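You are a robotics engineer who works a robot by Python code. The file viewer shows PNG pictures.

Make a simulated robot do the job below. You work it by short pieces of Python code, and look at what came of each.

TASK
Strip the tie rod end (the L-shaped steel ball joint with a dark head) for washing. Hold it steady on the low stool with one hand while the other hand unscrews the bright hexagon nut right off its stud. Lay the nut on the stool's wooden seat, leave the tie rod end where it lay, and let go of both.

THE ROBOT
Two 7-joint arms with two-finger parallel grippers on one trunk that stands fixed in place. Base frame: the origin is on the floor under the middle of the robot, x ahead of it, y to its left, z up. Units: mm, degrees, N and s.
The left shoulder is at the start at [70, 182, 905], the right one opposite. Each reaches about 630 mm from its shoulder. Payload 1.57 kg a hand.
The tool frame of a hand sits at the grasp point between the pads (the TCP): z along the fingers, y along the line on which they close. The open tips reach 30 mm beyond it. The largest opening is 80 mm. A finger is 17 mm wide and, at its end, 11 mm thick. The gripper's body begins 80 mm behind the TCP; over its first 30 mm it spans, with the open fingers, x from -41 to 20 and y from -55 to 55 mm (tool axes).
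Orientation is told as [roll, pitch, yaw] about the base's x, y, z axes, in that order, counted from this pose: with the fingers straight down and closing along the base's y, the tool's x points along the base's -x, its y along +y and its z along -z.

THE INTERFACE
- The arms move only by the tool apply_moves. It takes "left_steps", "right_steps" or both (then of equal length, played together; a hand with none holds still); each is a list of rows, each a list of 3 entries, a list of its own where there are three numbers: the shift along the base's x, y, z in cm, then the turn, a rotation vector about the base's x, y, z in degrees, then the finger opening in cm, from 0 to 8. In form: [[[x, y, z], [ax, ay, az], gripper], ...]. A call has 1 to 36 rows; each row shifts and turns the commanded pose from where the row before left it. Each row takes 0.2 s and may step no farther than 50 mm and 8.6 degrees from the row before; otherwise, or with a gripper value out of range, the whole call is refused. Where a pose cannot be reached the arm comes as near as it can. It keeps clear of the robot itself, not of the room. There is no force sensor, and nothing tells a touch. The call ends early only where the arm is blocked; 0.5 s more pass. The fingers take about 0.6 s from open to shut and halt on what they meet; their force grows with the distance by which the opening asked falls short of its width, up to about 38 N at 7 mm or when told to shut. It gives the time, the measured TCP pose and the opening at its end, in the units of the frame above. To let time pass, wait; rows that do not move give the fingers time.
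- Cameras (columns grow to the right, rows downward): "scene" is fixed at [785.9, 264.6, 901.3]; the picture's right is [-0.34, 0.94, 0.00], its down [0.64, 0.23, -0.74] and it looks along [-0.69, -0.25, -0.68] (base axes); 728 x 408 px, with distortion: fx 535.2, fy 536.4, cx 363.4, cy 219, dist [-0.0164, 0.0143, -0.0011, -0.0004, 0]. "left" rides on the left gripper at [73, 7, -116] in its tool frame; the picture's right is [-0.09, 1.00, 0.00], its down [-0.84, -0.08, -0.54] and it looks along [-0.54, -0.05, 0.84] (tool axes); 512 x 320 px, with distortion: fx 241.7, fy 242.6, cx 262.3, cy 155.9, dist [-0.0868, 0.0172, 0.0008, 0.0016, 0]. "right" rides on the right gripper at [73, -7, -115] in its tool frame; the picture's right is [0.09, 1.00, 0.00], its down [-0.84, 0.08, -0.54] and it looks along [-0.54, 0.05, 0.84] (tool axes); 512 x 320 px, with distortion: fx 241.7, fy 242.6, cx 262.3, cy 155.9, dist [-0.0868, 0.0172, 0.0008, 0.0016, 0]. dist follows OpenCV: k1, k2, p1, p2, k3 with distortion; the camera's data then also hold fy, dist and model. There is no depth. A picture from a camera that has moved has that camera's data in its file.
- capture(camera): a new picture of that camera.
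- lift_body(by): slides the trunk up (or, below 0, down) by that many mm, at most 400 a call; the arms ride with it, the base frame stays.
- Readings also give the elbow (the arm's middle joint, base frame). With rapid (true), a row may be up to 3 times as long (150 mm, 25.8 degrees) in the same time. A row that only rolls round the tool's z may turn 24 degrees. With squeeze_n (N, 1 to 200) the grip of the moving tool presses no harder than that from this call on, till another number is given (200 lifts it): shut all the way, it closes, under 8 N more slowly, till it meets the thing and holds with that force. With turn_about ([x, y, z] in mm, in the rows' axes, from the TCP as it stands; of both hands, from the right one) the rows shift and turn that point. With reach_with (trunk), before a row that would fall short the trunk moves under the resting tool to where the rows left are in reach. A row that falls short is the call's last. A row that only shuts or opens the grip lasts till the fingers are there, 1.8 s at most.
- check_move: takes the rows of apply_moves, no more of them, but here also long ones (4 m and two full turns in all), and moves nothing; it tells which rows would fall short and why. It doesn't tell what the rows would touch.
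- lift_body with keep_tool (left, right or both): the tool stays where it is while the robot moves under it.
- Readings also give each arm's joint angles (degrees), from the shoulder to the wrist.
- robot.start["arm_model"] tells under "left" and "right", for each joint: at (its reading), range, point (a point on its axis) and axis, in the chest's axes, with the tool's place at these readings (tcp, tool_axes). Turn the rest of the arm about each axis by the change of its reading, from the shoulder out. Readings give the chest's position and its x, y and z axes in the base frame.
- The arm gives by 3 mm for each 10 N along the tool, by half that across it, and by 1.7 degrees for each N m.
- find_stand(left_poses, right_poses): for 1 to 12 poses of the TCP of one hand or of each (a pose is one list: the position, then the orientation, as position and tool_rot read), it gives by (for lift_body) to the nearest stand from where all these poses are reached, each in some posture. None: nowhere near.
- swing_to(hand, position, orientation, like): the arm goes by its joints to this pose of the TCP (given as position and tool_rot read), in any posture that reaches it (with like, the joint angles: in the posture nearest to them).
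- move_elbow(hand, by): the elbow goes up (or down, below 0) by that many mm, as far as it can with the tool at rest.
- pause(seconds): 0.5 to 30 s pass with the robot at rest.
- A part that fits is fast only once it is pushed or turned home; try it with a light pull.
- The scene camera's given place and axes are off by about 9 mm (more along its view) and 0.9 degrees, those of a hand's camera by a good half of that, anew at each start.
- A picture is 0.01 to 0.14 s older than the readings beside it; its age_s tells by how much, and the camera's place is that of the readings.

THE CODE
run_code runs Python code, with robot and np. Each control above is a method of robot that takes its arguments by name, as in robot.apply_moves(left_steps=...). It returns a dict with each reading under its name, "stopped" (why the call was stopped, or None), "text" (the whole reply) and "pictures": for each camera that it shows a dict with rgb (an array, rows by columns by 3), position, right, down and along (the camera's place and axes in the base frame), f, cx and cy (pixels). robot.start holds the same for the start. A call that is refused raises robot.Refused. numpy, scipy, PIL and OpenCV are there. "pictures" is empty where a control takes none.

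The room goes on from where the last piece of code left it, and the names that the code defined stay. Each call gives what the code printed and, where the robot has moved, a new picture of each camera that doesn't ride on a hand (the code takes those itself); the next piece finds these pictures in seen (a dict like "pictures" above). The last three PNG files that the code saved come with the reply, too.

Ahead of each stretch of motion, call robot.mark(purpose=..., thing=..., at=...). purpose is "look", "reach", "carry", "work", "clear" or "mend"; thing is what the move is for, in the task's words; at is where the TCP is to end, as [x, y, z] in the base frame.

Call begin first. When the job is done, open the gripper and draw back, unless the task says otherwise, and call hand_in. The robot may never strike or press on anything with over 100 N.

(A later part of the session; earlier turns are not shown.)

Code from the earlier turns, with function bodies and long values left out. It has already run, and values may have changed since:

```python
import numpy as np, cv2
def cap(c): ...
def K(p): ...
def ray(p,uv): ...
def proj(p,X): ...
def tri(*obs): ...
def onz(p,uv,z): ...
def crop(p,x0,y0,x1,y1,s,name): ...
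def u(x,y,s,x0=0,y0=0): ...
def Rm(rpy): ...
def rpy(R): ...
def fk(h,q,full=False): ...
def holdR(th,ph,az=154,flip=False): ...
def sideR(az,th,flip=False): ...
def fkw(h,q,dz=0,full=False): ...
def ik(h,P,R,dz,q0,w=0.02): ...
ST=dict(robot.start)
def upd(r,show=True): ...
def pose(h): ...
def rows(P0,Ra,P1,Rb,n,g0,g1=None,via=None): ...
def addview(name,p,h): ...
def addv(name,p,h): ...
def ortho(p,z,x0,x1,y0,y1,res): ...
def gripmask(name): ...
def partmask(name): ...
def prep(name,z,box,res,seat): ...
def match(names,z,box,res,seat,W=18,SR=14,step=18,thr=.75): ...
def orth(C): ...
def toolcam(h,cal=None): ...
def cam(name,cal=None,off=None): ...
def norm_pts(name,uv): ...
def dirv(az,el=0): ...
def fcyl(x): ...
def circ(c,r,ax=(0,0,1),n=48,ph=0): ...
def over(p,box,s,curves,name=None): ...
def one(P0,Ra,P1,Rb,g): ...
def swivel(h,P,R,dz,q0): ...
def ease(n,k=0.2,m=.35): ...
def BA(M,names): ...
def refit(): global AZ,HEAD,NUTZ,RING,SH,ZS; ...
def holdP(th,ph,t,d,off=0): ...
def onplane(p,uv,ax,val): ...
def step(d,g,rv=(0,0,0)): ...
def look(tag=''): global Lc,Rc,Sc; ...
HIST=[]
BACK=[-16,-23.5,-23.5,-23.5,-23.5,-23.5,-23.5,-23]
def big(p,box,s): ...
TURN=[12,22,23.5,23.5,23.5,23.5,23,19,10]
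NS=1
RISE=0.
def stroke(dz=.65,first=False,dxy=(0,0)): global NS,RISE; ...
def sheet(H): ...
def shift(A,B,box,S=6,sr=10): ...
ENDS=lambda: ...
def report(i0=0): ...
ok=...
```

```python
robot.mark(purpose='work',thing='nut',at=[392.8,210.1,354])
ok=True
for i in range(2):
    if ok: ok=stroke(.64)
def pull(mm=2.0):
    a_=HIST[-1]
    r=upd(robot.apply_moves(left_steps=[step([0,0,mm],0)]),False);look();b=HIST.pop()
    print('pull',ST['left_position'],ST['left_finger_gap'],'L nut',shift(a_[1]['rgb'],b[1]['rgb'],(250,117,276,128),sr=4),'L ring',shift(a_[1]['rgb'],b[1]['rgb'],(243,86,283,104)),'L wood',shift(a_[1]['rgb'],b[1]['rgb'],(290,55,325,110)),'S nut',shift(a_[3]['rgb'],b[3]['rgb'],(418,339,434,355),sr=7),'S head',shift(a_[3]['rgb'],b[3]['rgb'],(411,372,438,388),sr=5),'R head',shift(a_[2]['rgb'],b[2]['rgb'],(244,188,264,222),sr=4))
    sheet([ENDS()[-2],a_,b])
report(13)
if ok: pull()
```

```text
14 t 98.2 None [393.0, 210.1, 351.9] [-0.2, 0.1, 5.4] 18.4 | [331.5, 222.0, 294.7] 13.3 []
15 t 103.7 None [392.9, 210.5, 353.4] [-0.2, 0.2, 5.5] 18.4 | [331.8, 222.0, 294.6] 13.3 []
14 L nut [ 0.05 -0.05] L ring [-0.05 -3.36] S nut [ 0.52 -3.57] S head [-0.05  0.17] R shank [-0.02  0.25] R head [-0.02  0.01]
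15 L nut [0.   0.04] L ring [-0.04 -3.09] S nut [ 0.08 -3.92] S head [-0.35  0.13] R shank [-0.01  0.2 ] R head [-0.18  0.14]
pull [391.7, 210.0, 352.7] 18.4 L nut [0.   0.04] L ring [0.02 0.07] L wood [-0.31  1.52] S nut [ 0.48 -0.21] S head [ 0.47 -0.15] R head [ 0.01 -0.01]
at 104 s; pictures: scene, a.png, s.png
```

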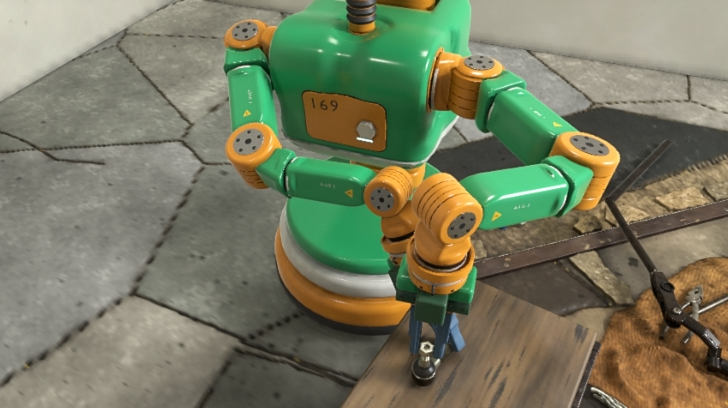

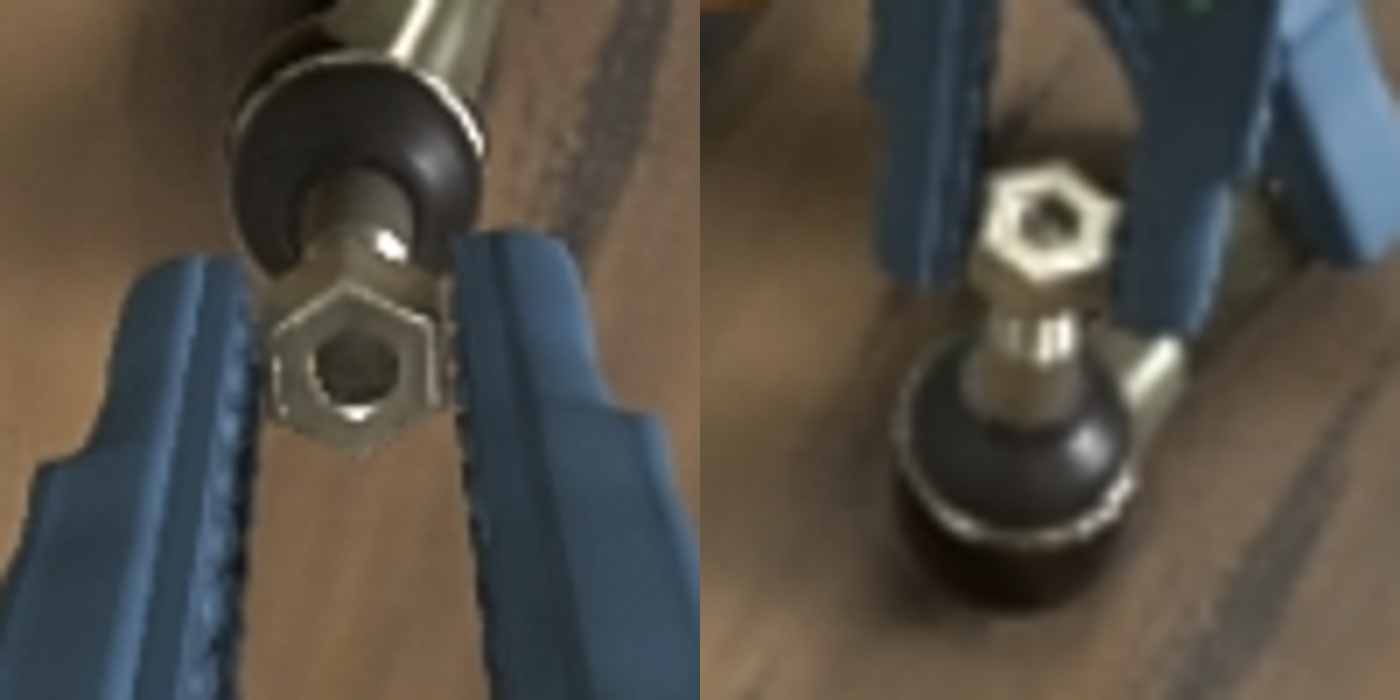

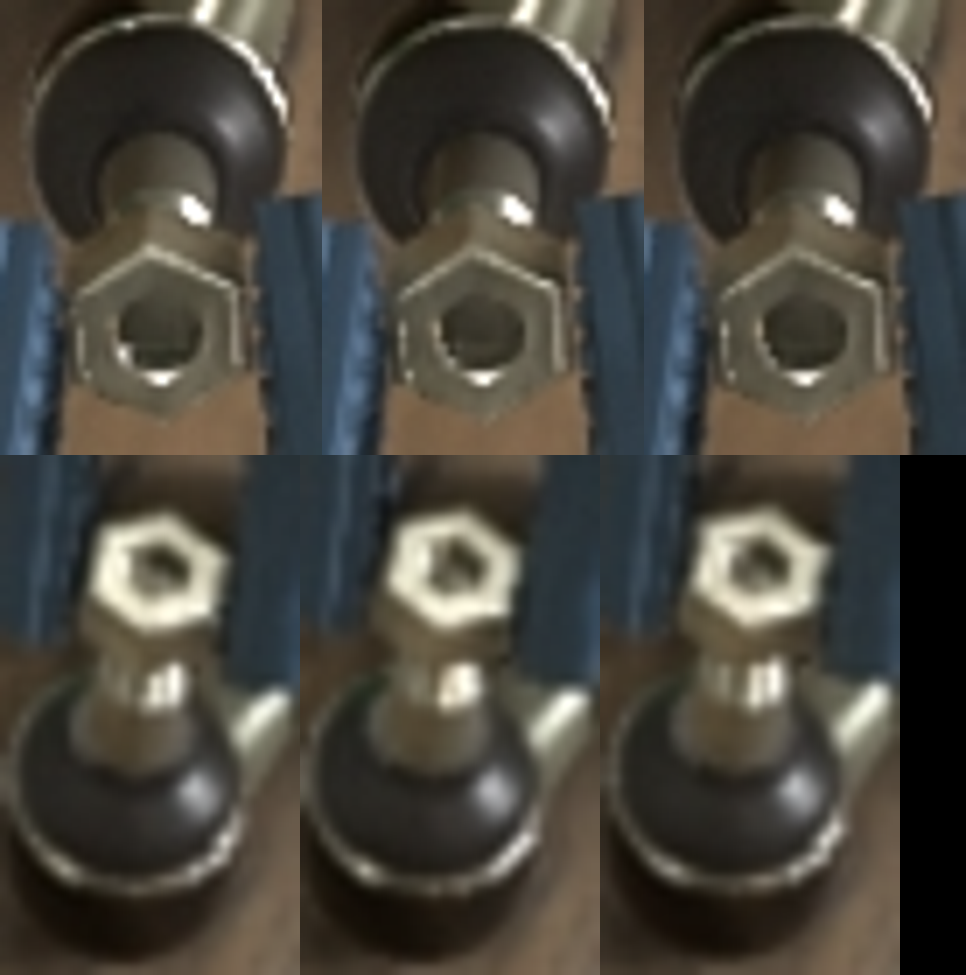

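```python
robot.mark(purpose='work',thing='nut',at=[392.8,210.1,356])
ok=stroke(.63-2.0);report(15)
if ok: pull()
```

```text
16 t 109.4 None [392.2, 209.6, 353.1] [0.1, -0.4, 5.7] 18.4 | [331.2, 222.2, 296.6] 13.3 []
16 L nut [-0.05 -0.77] L ring [-0.19 -4.32] S nut [ 0.5  -4.49] S head [-0.14 -0.03] R shank [-0.03  0.29] R head [-0.17  0.13]
pull [393.6, 210.8, 353.6] 18.4 L nut [-0.04  0.01] L ring [-0.05  0.06] L wood [0.02 0.24] S nut [0.04 0.01] S head [0.04 0.01] R head [ 0.01 -0.01]
at 110 s; pictures: scene, a.png, s.png
```

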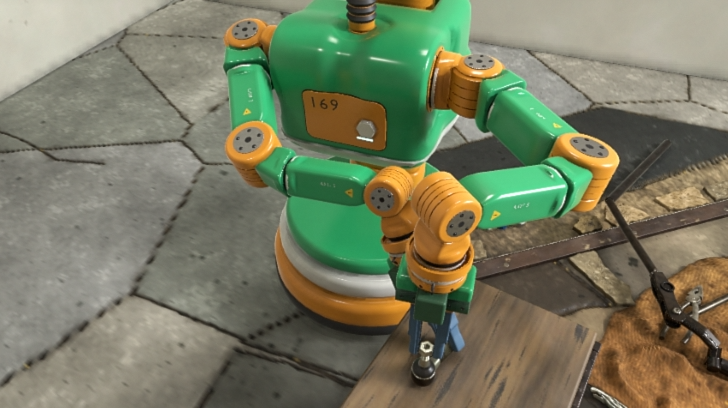

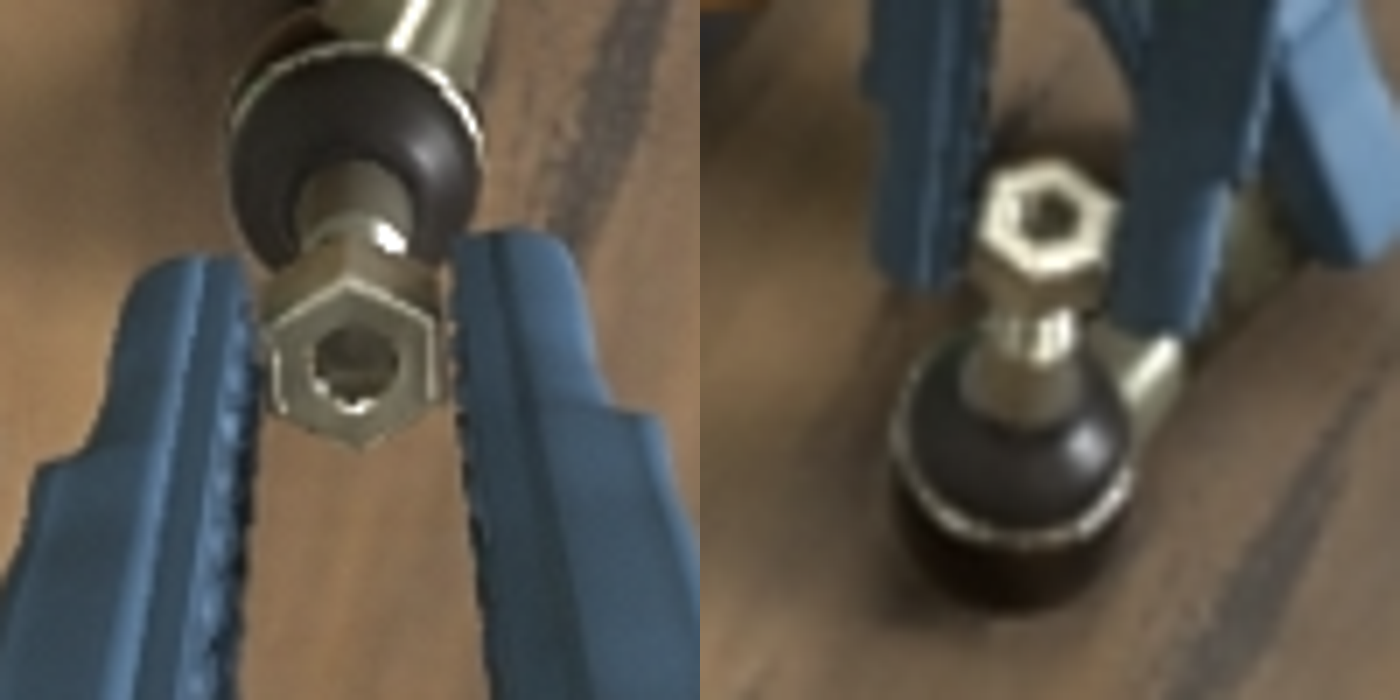

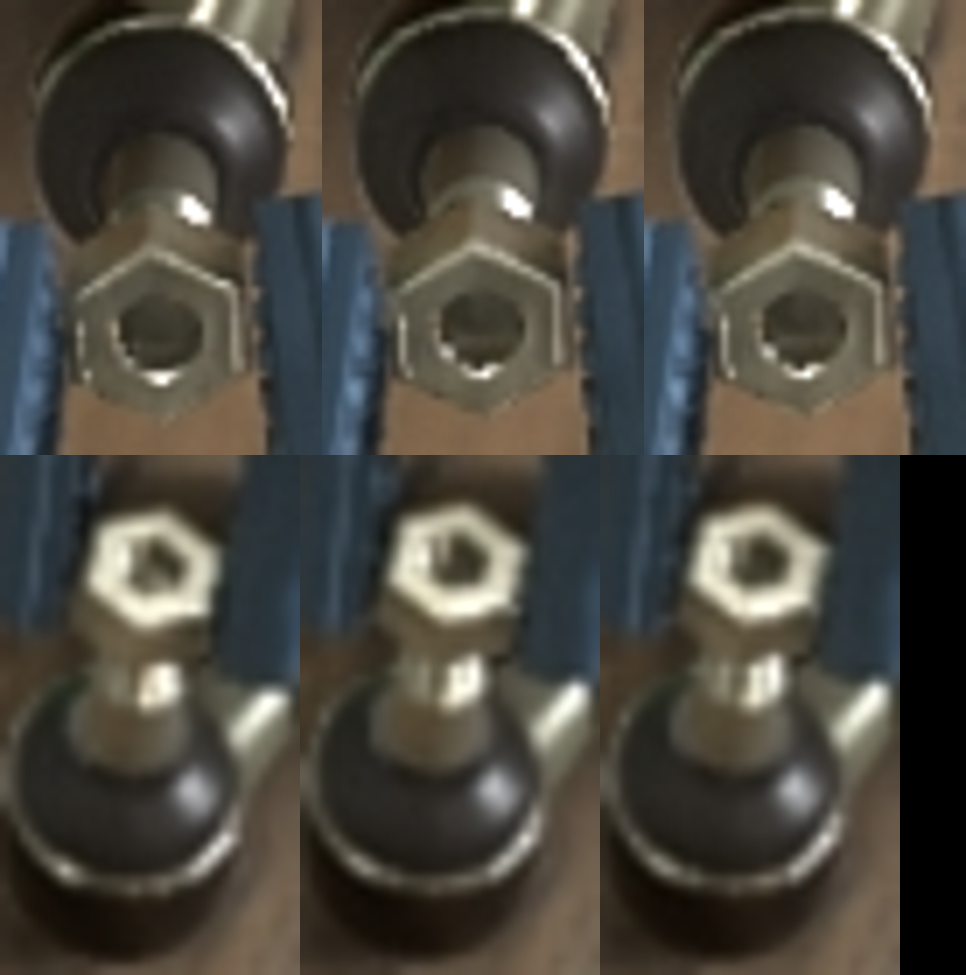

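```python
pull(2.0);print(ST['right_position'],ST['right_finger_gap'])
```

```text
pull [391.8, 210.9, 353.7] 18.4 L nut [-0.   -0.05] L ring [-0.16  0.23] L wood [-0.73 -0.72] S nut [ 0.47 -0.41] S head [ 0.34 -0.14] R head [ 0.14 -0.02]
[331.0, 223.0, 298.2] 13.3
at 111 s; pictures: scene, a.png, s.png
```

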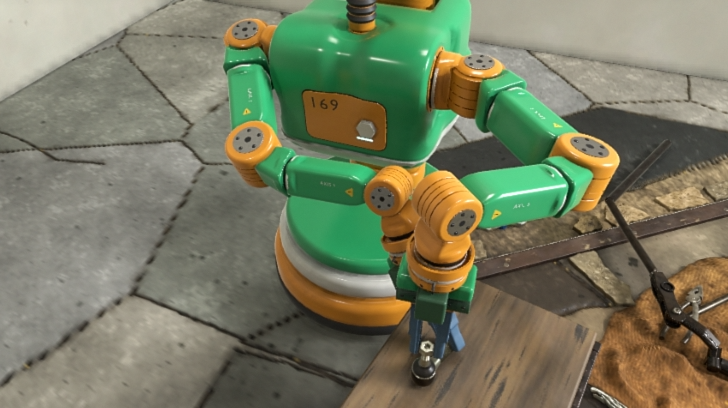

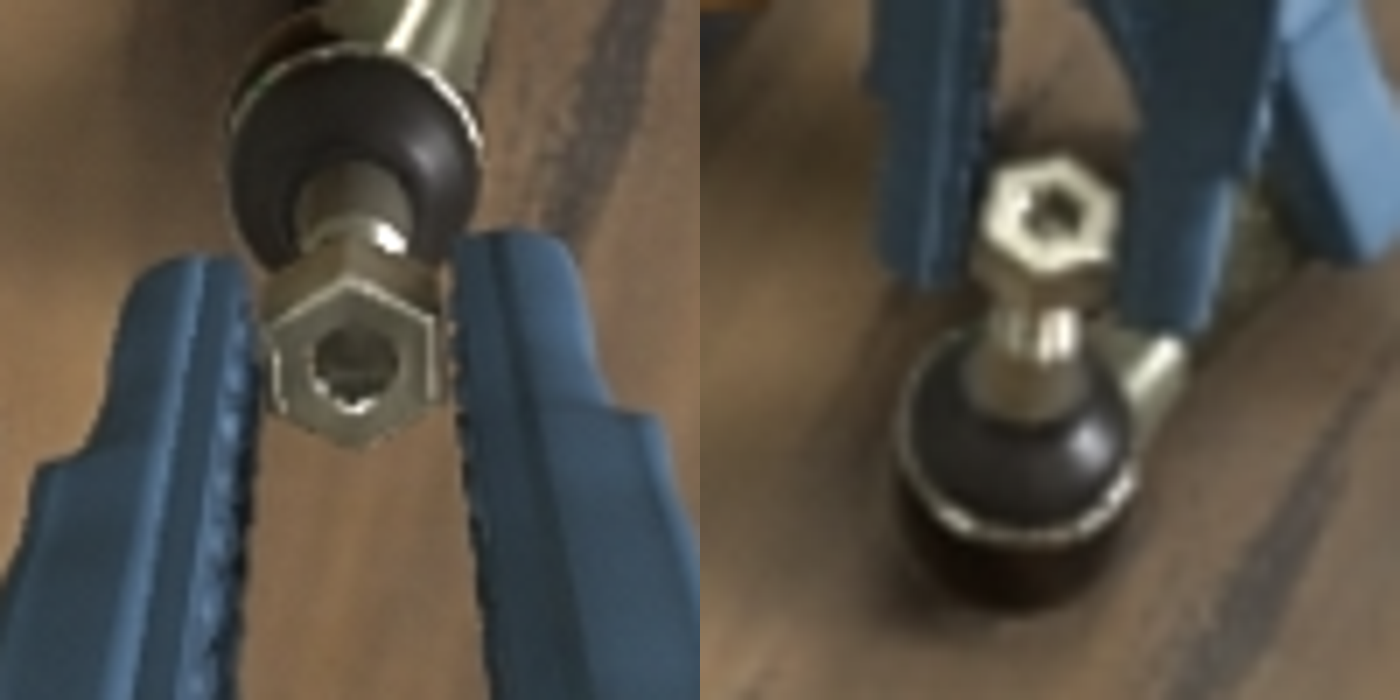

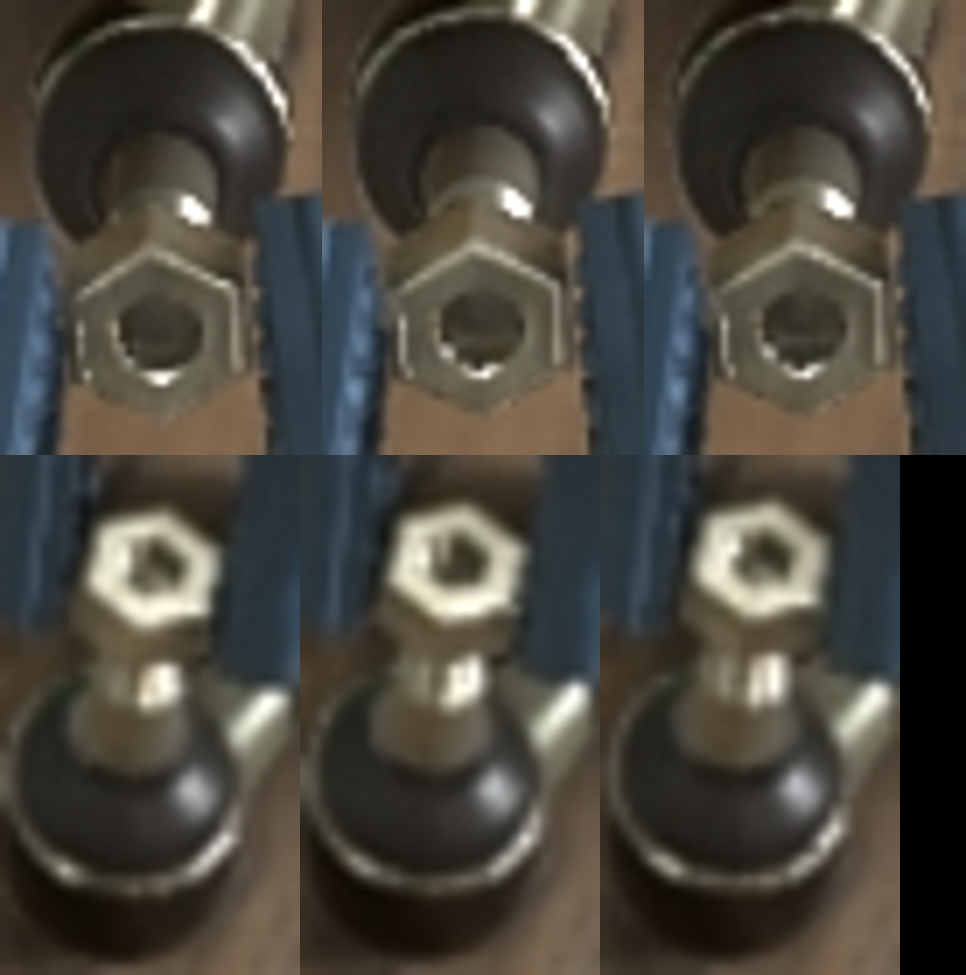

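```python
H=ENDS()
for i,(Rp,Sp,st) in enumerate([(h[2],h[3],h[4]) for h in H[-4:]]+[(Rc,Sc,ST)]):
    print(shift(H[0][2]['rgb'],Rp['rgb'],(295,70,340,160)),shift(H[0][2]['rgb'],Rp['rgb'],(75,15,125,90)),shift(H[0][3]['rgb'],Sp['rgb'],(450,335,470,356),sr=5),shift(H[0][3]['rgb'],Sp['rgb'],(225,125,275,180),sr=5),shift(H[0][3]['rgb'],Sp['rgb'],(305,90,385,145),sr=5),st['right_position'],st['right_tool_rot'],st['right_joint angles'],st['chest position'],np.round(Rp['position'],1))
crop(Rc,180,80,340,250,6,'r.png')
```

```text
[-0.09 -0.15] [-0.97  0.28] [0.02 0.16] [-0.27 -0.39] [-0.02  0.53] [331.5, 222.1, 294.3] [33.0, -0.3, -24.6] [71.6, -21.9, -84.0, 69.3, 54.7, -66.1, 116.0] [5.2, -4.8, 519.7] [235.7 191.1 389.2]
[-0.13 -0.13] [-0.62 -0.08] [ 0.06 -0.03] [-0.15 -1.94] [-0.06 -0.68] [331.5, 222.0, 294.7] [32.8, -0.4, -24.5] [71.7, -22.0, -84.5, 68.9, 55.2, -65.6, 116.0] [4.4, -3.1, 522.2] [235.7 189.8 389.9]
[-0.02 -0.58] [-0.97 -0.19] [-0.11  0.15] [-0.3  -1.11] [-0.12  0.22] [331.8, 222.0, 294.6] [32.8, -0.2, -24.6] [71.8, -22.0, -84.2, 69.0, 55.2, -65.9, 116.0] [4.3, -2.7, 521.1] [235.9 189.9 389.9]
[-0.05 -0.15] [-0.63  0.33] [ 0.06 -0.01] [-0.38 -2.54] [-0.09 -0.64] [331.2, 222.2, 296.6] [32.9, -0.4, -24.5] [72.2, -21.9, -85.0, 69.1, 55.4, -65.3, 116.5] [3.7, -3.0, 521.5] [236.  190.7 389.6]
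[-1.31 -0.92] [-1.84 -1.11] [ 0.31 -0.12] [-0.4  -2.79] [ 0.04 -0.41] [331.0, 223.0, 298.2] [33.0, -0.6, -24.5] [72.4, -21.9, -85.0, 69.3, 55.4, -65.4, 116.5] [3.9, -2.9, 521.4] [234.3 192.1 390.1]
at 111 s; pictures: r.png
```

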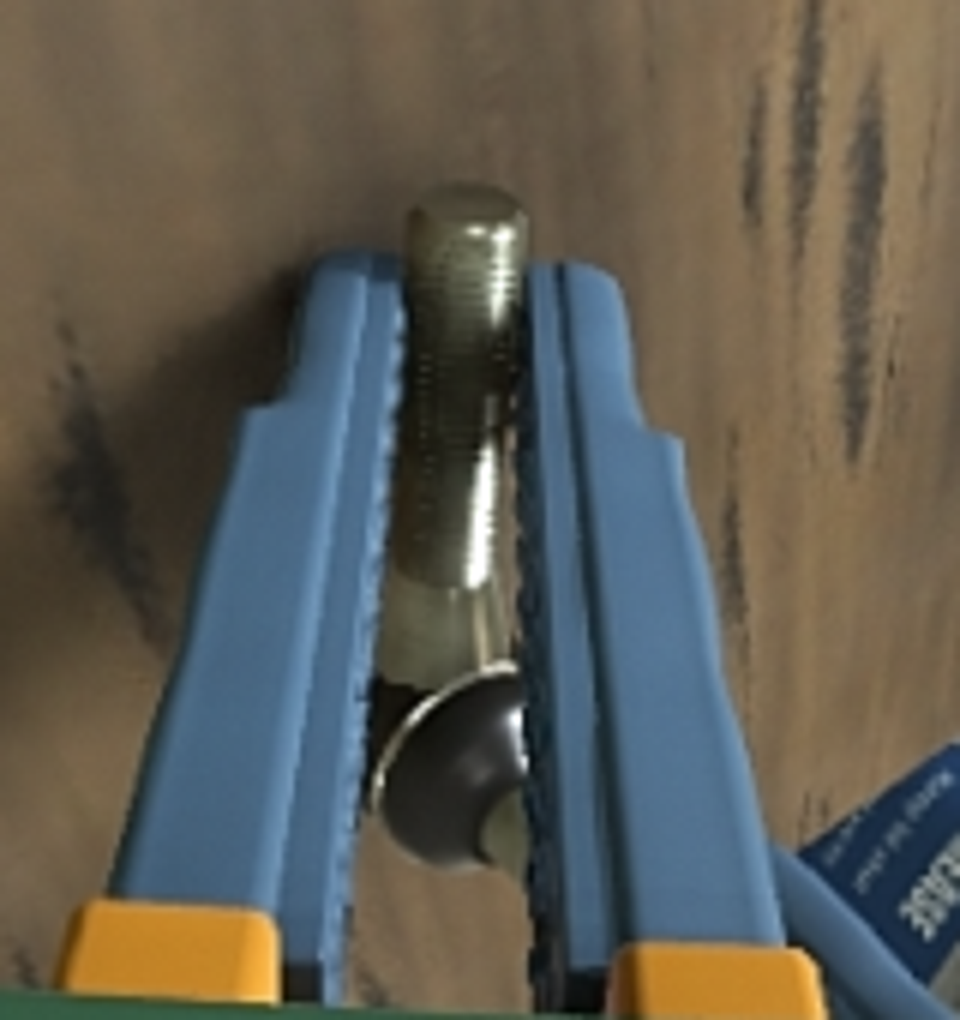

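```python
def stroke2(ease_off,dz=.63):
    global NS,RISE
    ls=[step([0,0,-ease_off],0),step([0,0,0],28)]+[step([0,0,0],28,[0,0,a_]) for a_ in BACK]
    ls+=[step([0,0,dz],24),step([0,0,0],0)]+[step([0,0,0],0,[0,0,a_]) for a_ in TURN]
    r=upd(robot.apply_moves(left_steps=ls),False);NS+=1;look()
    print(NS,'t',ST['clock'],r['stopped'],ST['left_position'],ST['left_tool_rot'],ST['left_finger_gap'],'|',ST['right_position'],ST['right_finger_gap'])
    return r['stopped'] is None and 15<ST['left_finger_gap']<19.5 and 12.5<ST['right_finger_gap']<14
robot.mark(purpose='work',thing='nut',at=[392.8,210.1,357])
ok=stroke2(4.0);report(16)
if ok: pull(3.0)
```

```text
17 t 116.4 None [393.0, 210.4, 353.8] [0.1, -0.2, 5.6] 18.4 | [331.0, 223.0, 294.4] 13.3
17 L nut [-0.06 -2.59] L ring [-0.19 -5.56] S nut [ 1.02 -5.2 ] S head [ 0.25 -0.2 ] R shank [-0.07  0.06] R head [-0.05  0.32]
pull [393.1, 210.4, 354.0] 18.4 L nut [ 0. -0.] L ring [-0.02  0.09] L wood [-0.13  0.17] S nut [-0.16  0.01] S head [-0.04  0.  ] R head [ 0.01 -0.01]
at 117 s; pictures: scene, a.png, s.png
```

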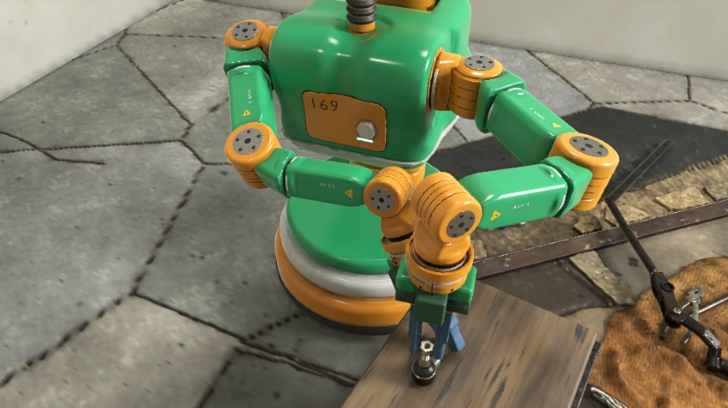

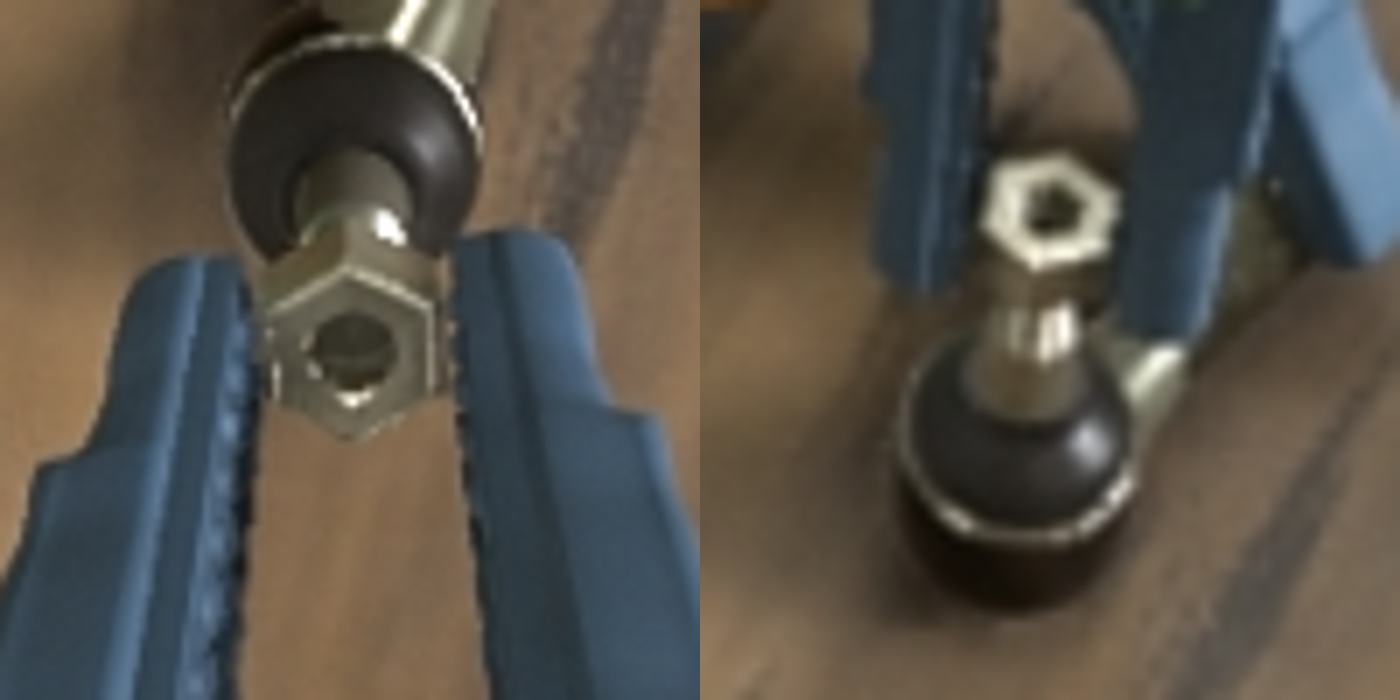

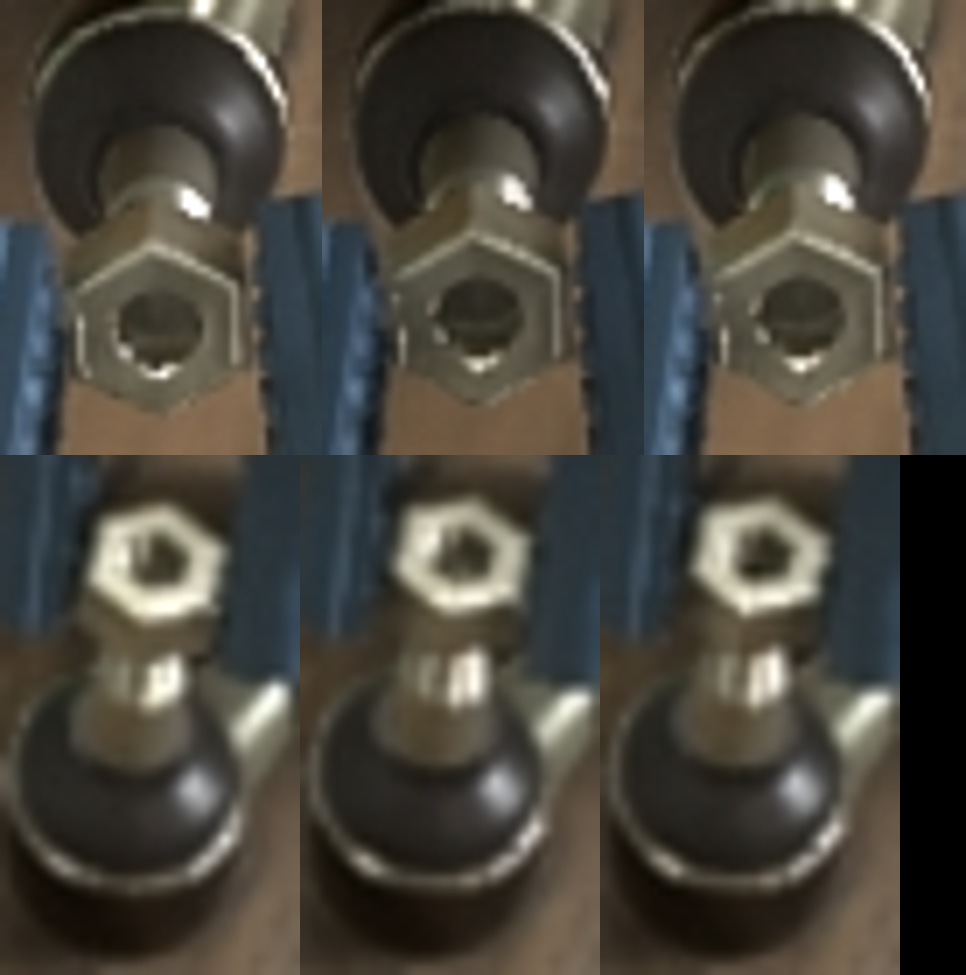

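```python
robot.mark(purpose='work',thing='nut',at=[392.8,210.1,357.5])
ok=stroke2(3.0);report(17)
if ok: pull(3.0)
```

```text
18 t 122.4 None [392.5, 210.4, 354.0] [0.1, 0.0, 5.6] 18.4 | [332.1, 222.5, 295.1] 13.3
18 L nut [-0.07 -0.01] L ring [-0.4  -3.88] S nut [ 0.73 -4.91] S head [0.08 0.22] R shank [-0.03  0.14] R head [-0.12  0.2 ]
pull [393.4, 210.9, 355.5] 18.4 L nut [-0.   -0.03] L ring [0.14 0.1 ] L wood [0.03 0.96] S nut [ 0.35 -0.5 ] S head [ 0.12 -0.4 ] R head [0.02 0.01]
at 123 s; pictures: scene, a.png, s.png
```

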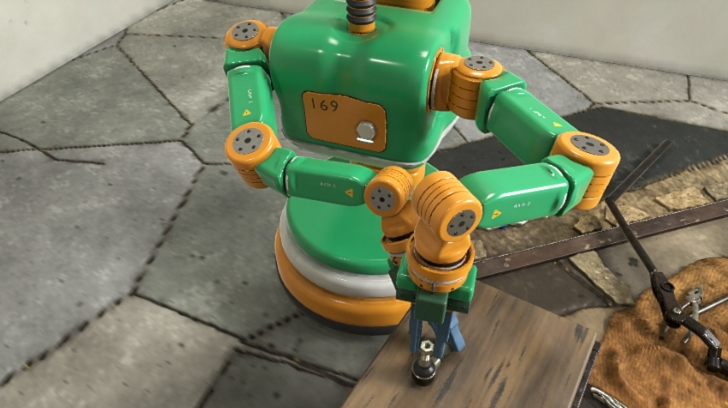

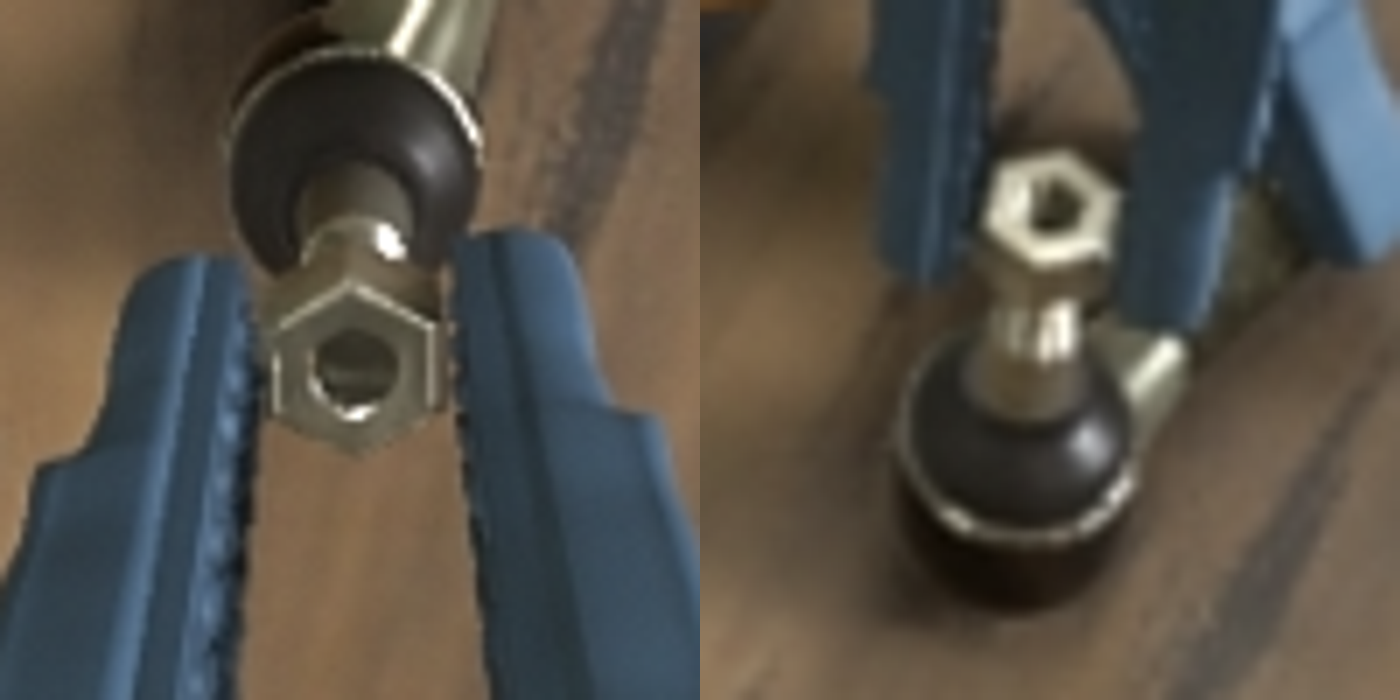

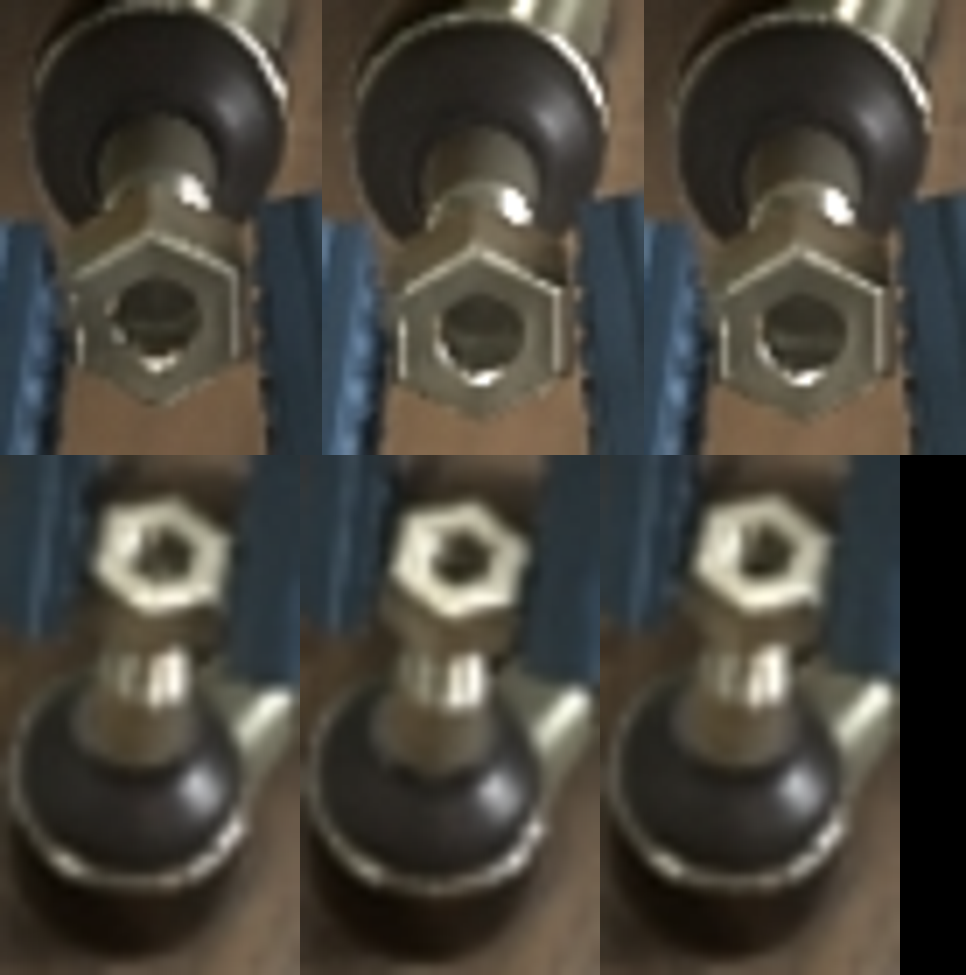

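```python
robot.mark(purpose='work',thing='nut',at=[392.8,210.1,358])
ok=stroke2(3.0);report(18)
if ok: pull(3.0)
```

```text
19 t 128.4 None [392.1, 211.1, 353.9] [-0.2, -0.2, 5.5] 18.4 | [331.3, 222.7, 295.6] 13.3
19 L nut [-0.17  0.16] L ring [-0.02 -4.29] S nut [ 0.68 -5.22] S head [-0.05  0.15] R shank [-0.03  0.18] R head [-0.12  0.18]
pull [393.0, 210.2, 355.1] 18.4 L nut [ 0.03 -0.05] L ring [-0.31  0.37] L wood [-0.82  0.1 ] S nut [ 0.31 -0.55] S head [ 0.23 -0.41] R head [0.03 0.01]
at 129 s; pictures: scene, a.png, s.png
```

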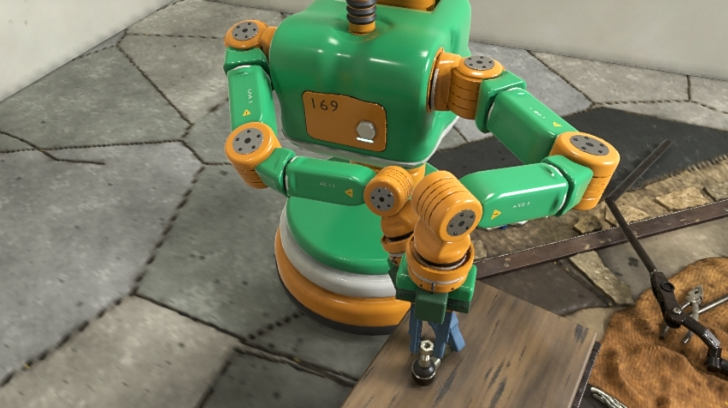

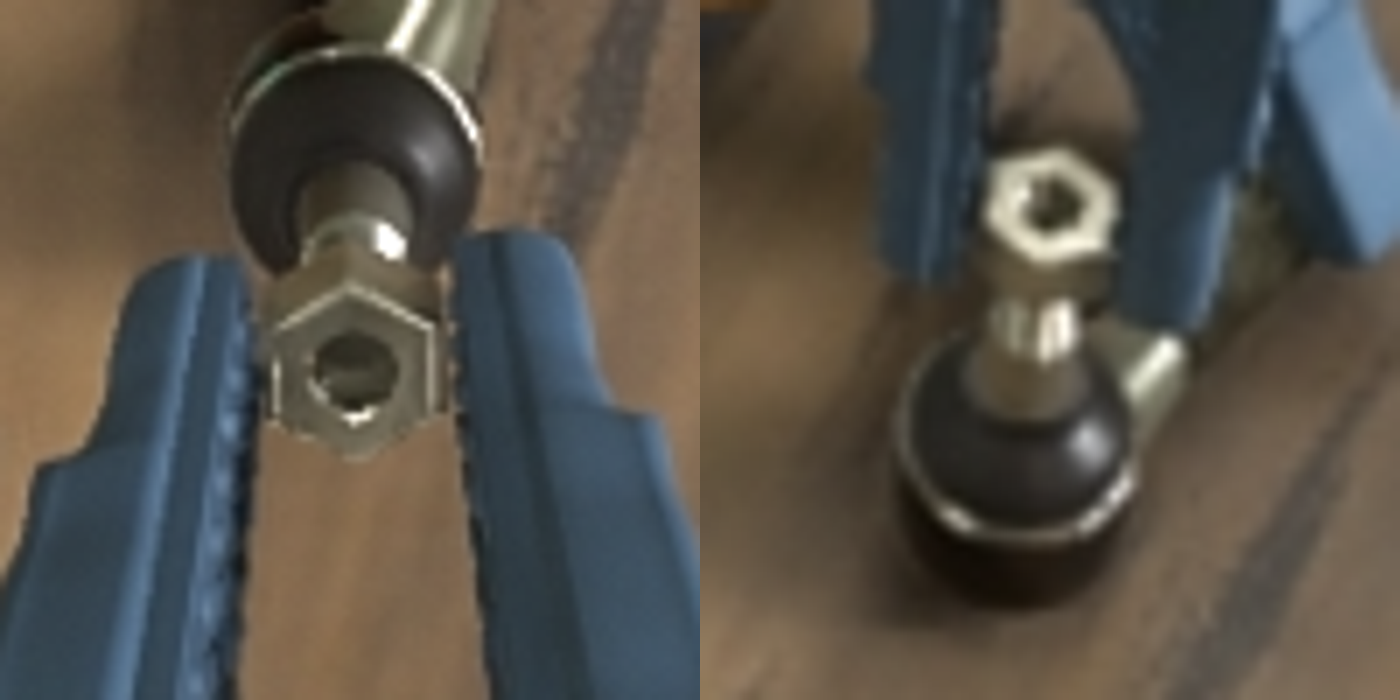

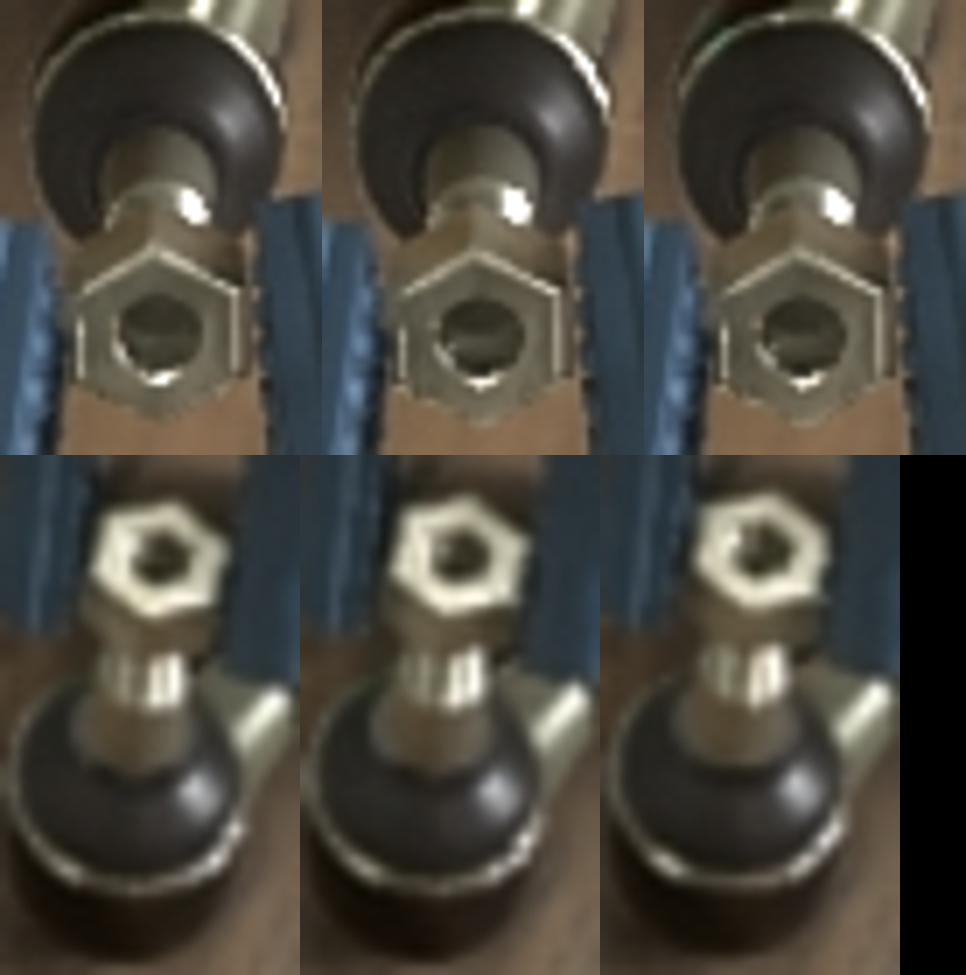

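```python
robot.mark(purpose='work',thing='nut',at=[392.8,210.1,358.5])
ok=stroke2(3.0);report(19)
if ok: pull(3.0)
```

```text
20 t 134.4 None [392.5, 209.4, 356.1] [0.2, -0.3, 5.6] 18.4 | [330.3, 222.3, 294.5] 13.3
20 L nut [ 0.09 -0.28] L ring [-0.47 -4.87] S nut [ 0.62 -5.67] S head [-0.18 -0.03] R shank [-0.03  0.25] R head [-0.16  0.15]
pull [392.9, 209.8, 356.2] 18.4 L nut [-0.02 -0.  ] L ring [0.03 0.04] L wood [0.2  0.89] S nut [ 0.08 -0.01] S head [0.03 0.  ] R head [ 0.01 -0.  ]
at 135 s; pictures: scene, a.png, s.png
```

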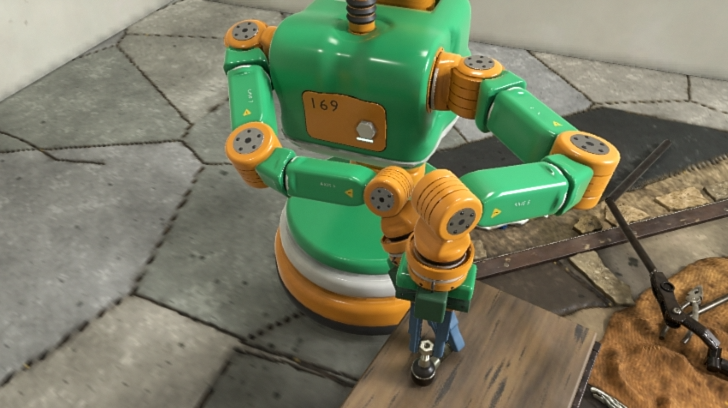

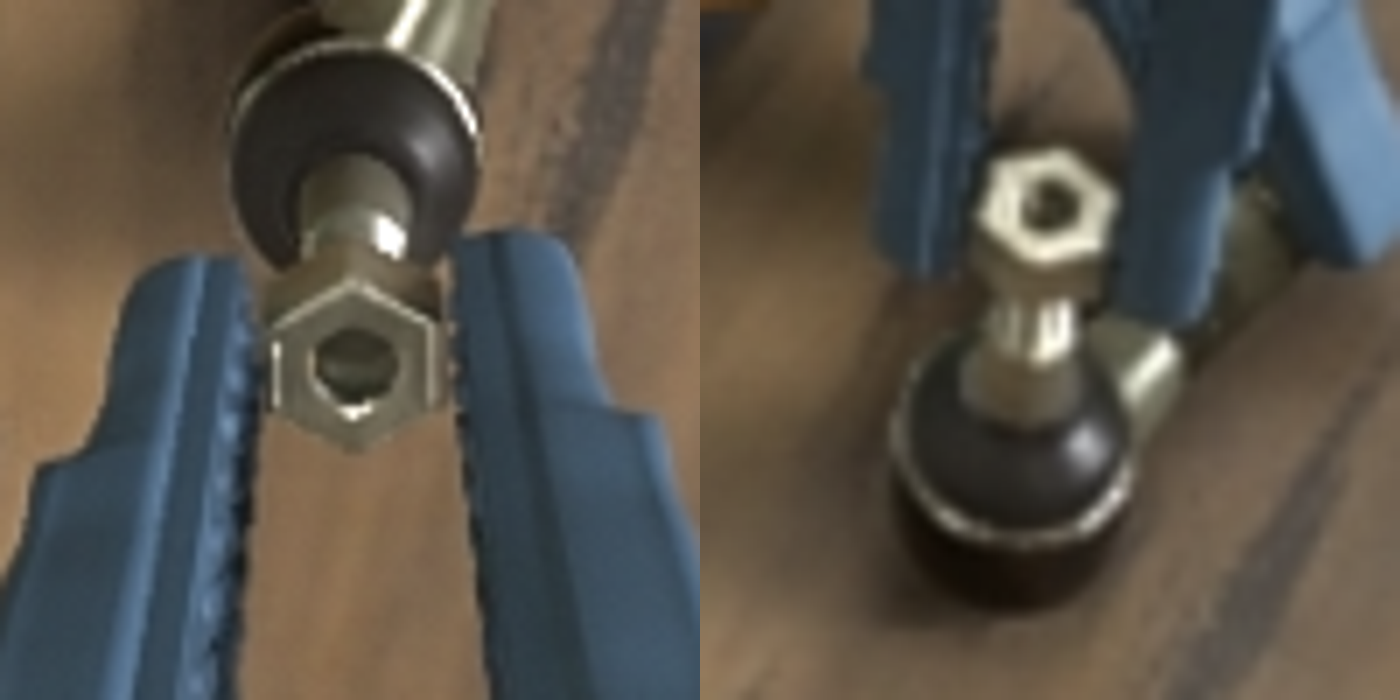

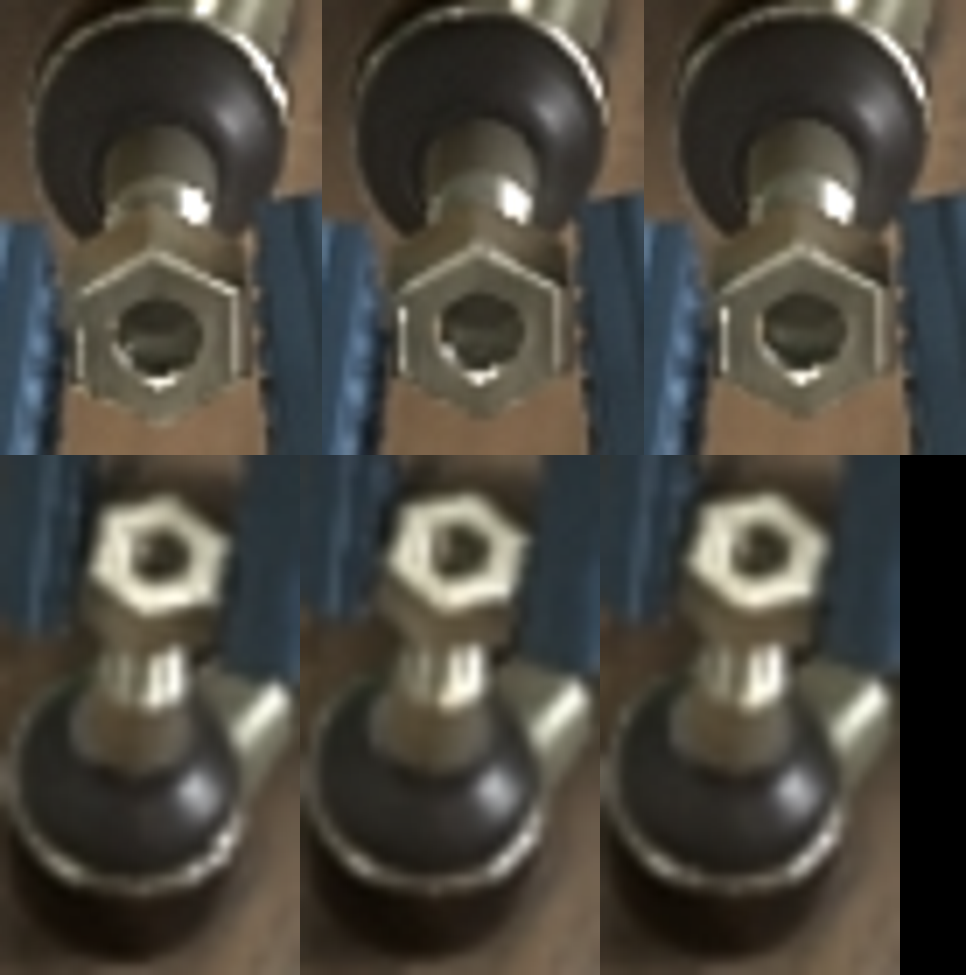

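```python
robot.mark(purpose='work',thing='nut',at=[392.8,210.1,359])
ok=stroke2(3.0);report(20)
if ok: pull(3.0)
```

```text
21 t 140.3 None [391.8, 211.0, 356.3] [-0.2, 0.2, 5.9] 18.3 | [330.5, 222.4, 294.6] 13.3
21 L nut [-0.07 -0.48] L ring [-0.3  -4.93] S nut [ 0.85 -5.83] S head [-0.03  0.1 ] R shank [-0.04  0.18] R head [-0.09  0.2 ]
pull [391.9, 211.4, 356.4] 18.3 L nut [-0.01  0.01] L ring [-0.01  0.13] L wood [0.02 0.54] S nut [0.06 0.13] S head [0.05 0.05] R head [0.04 0.01]
at 141 s; pictures: scene, a.png, s.png
```

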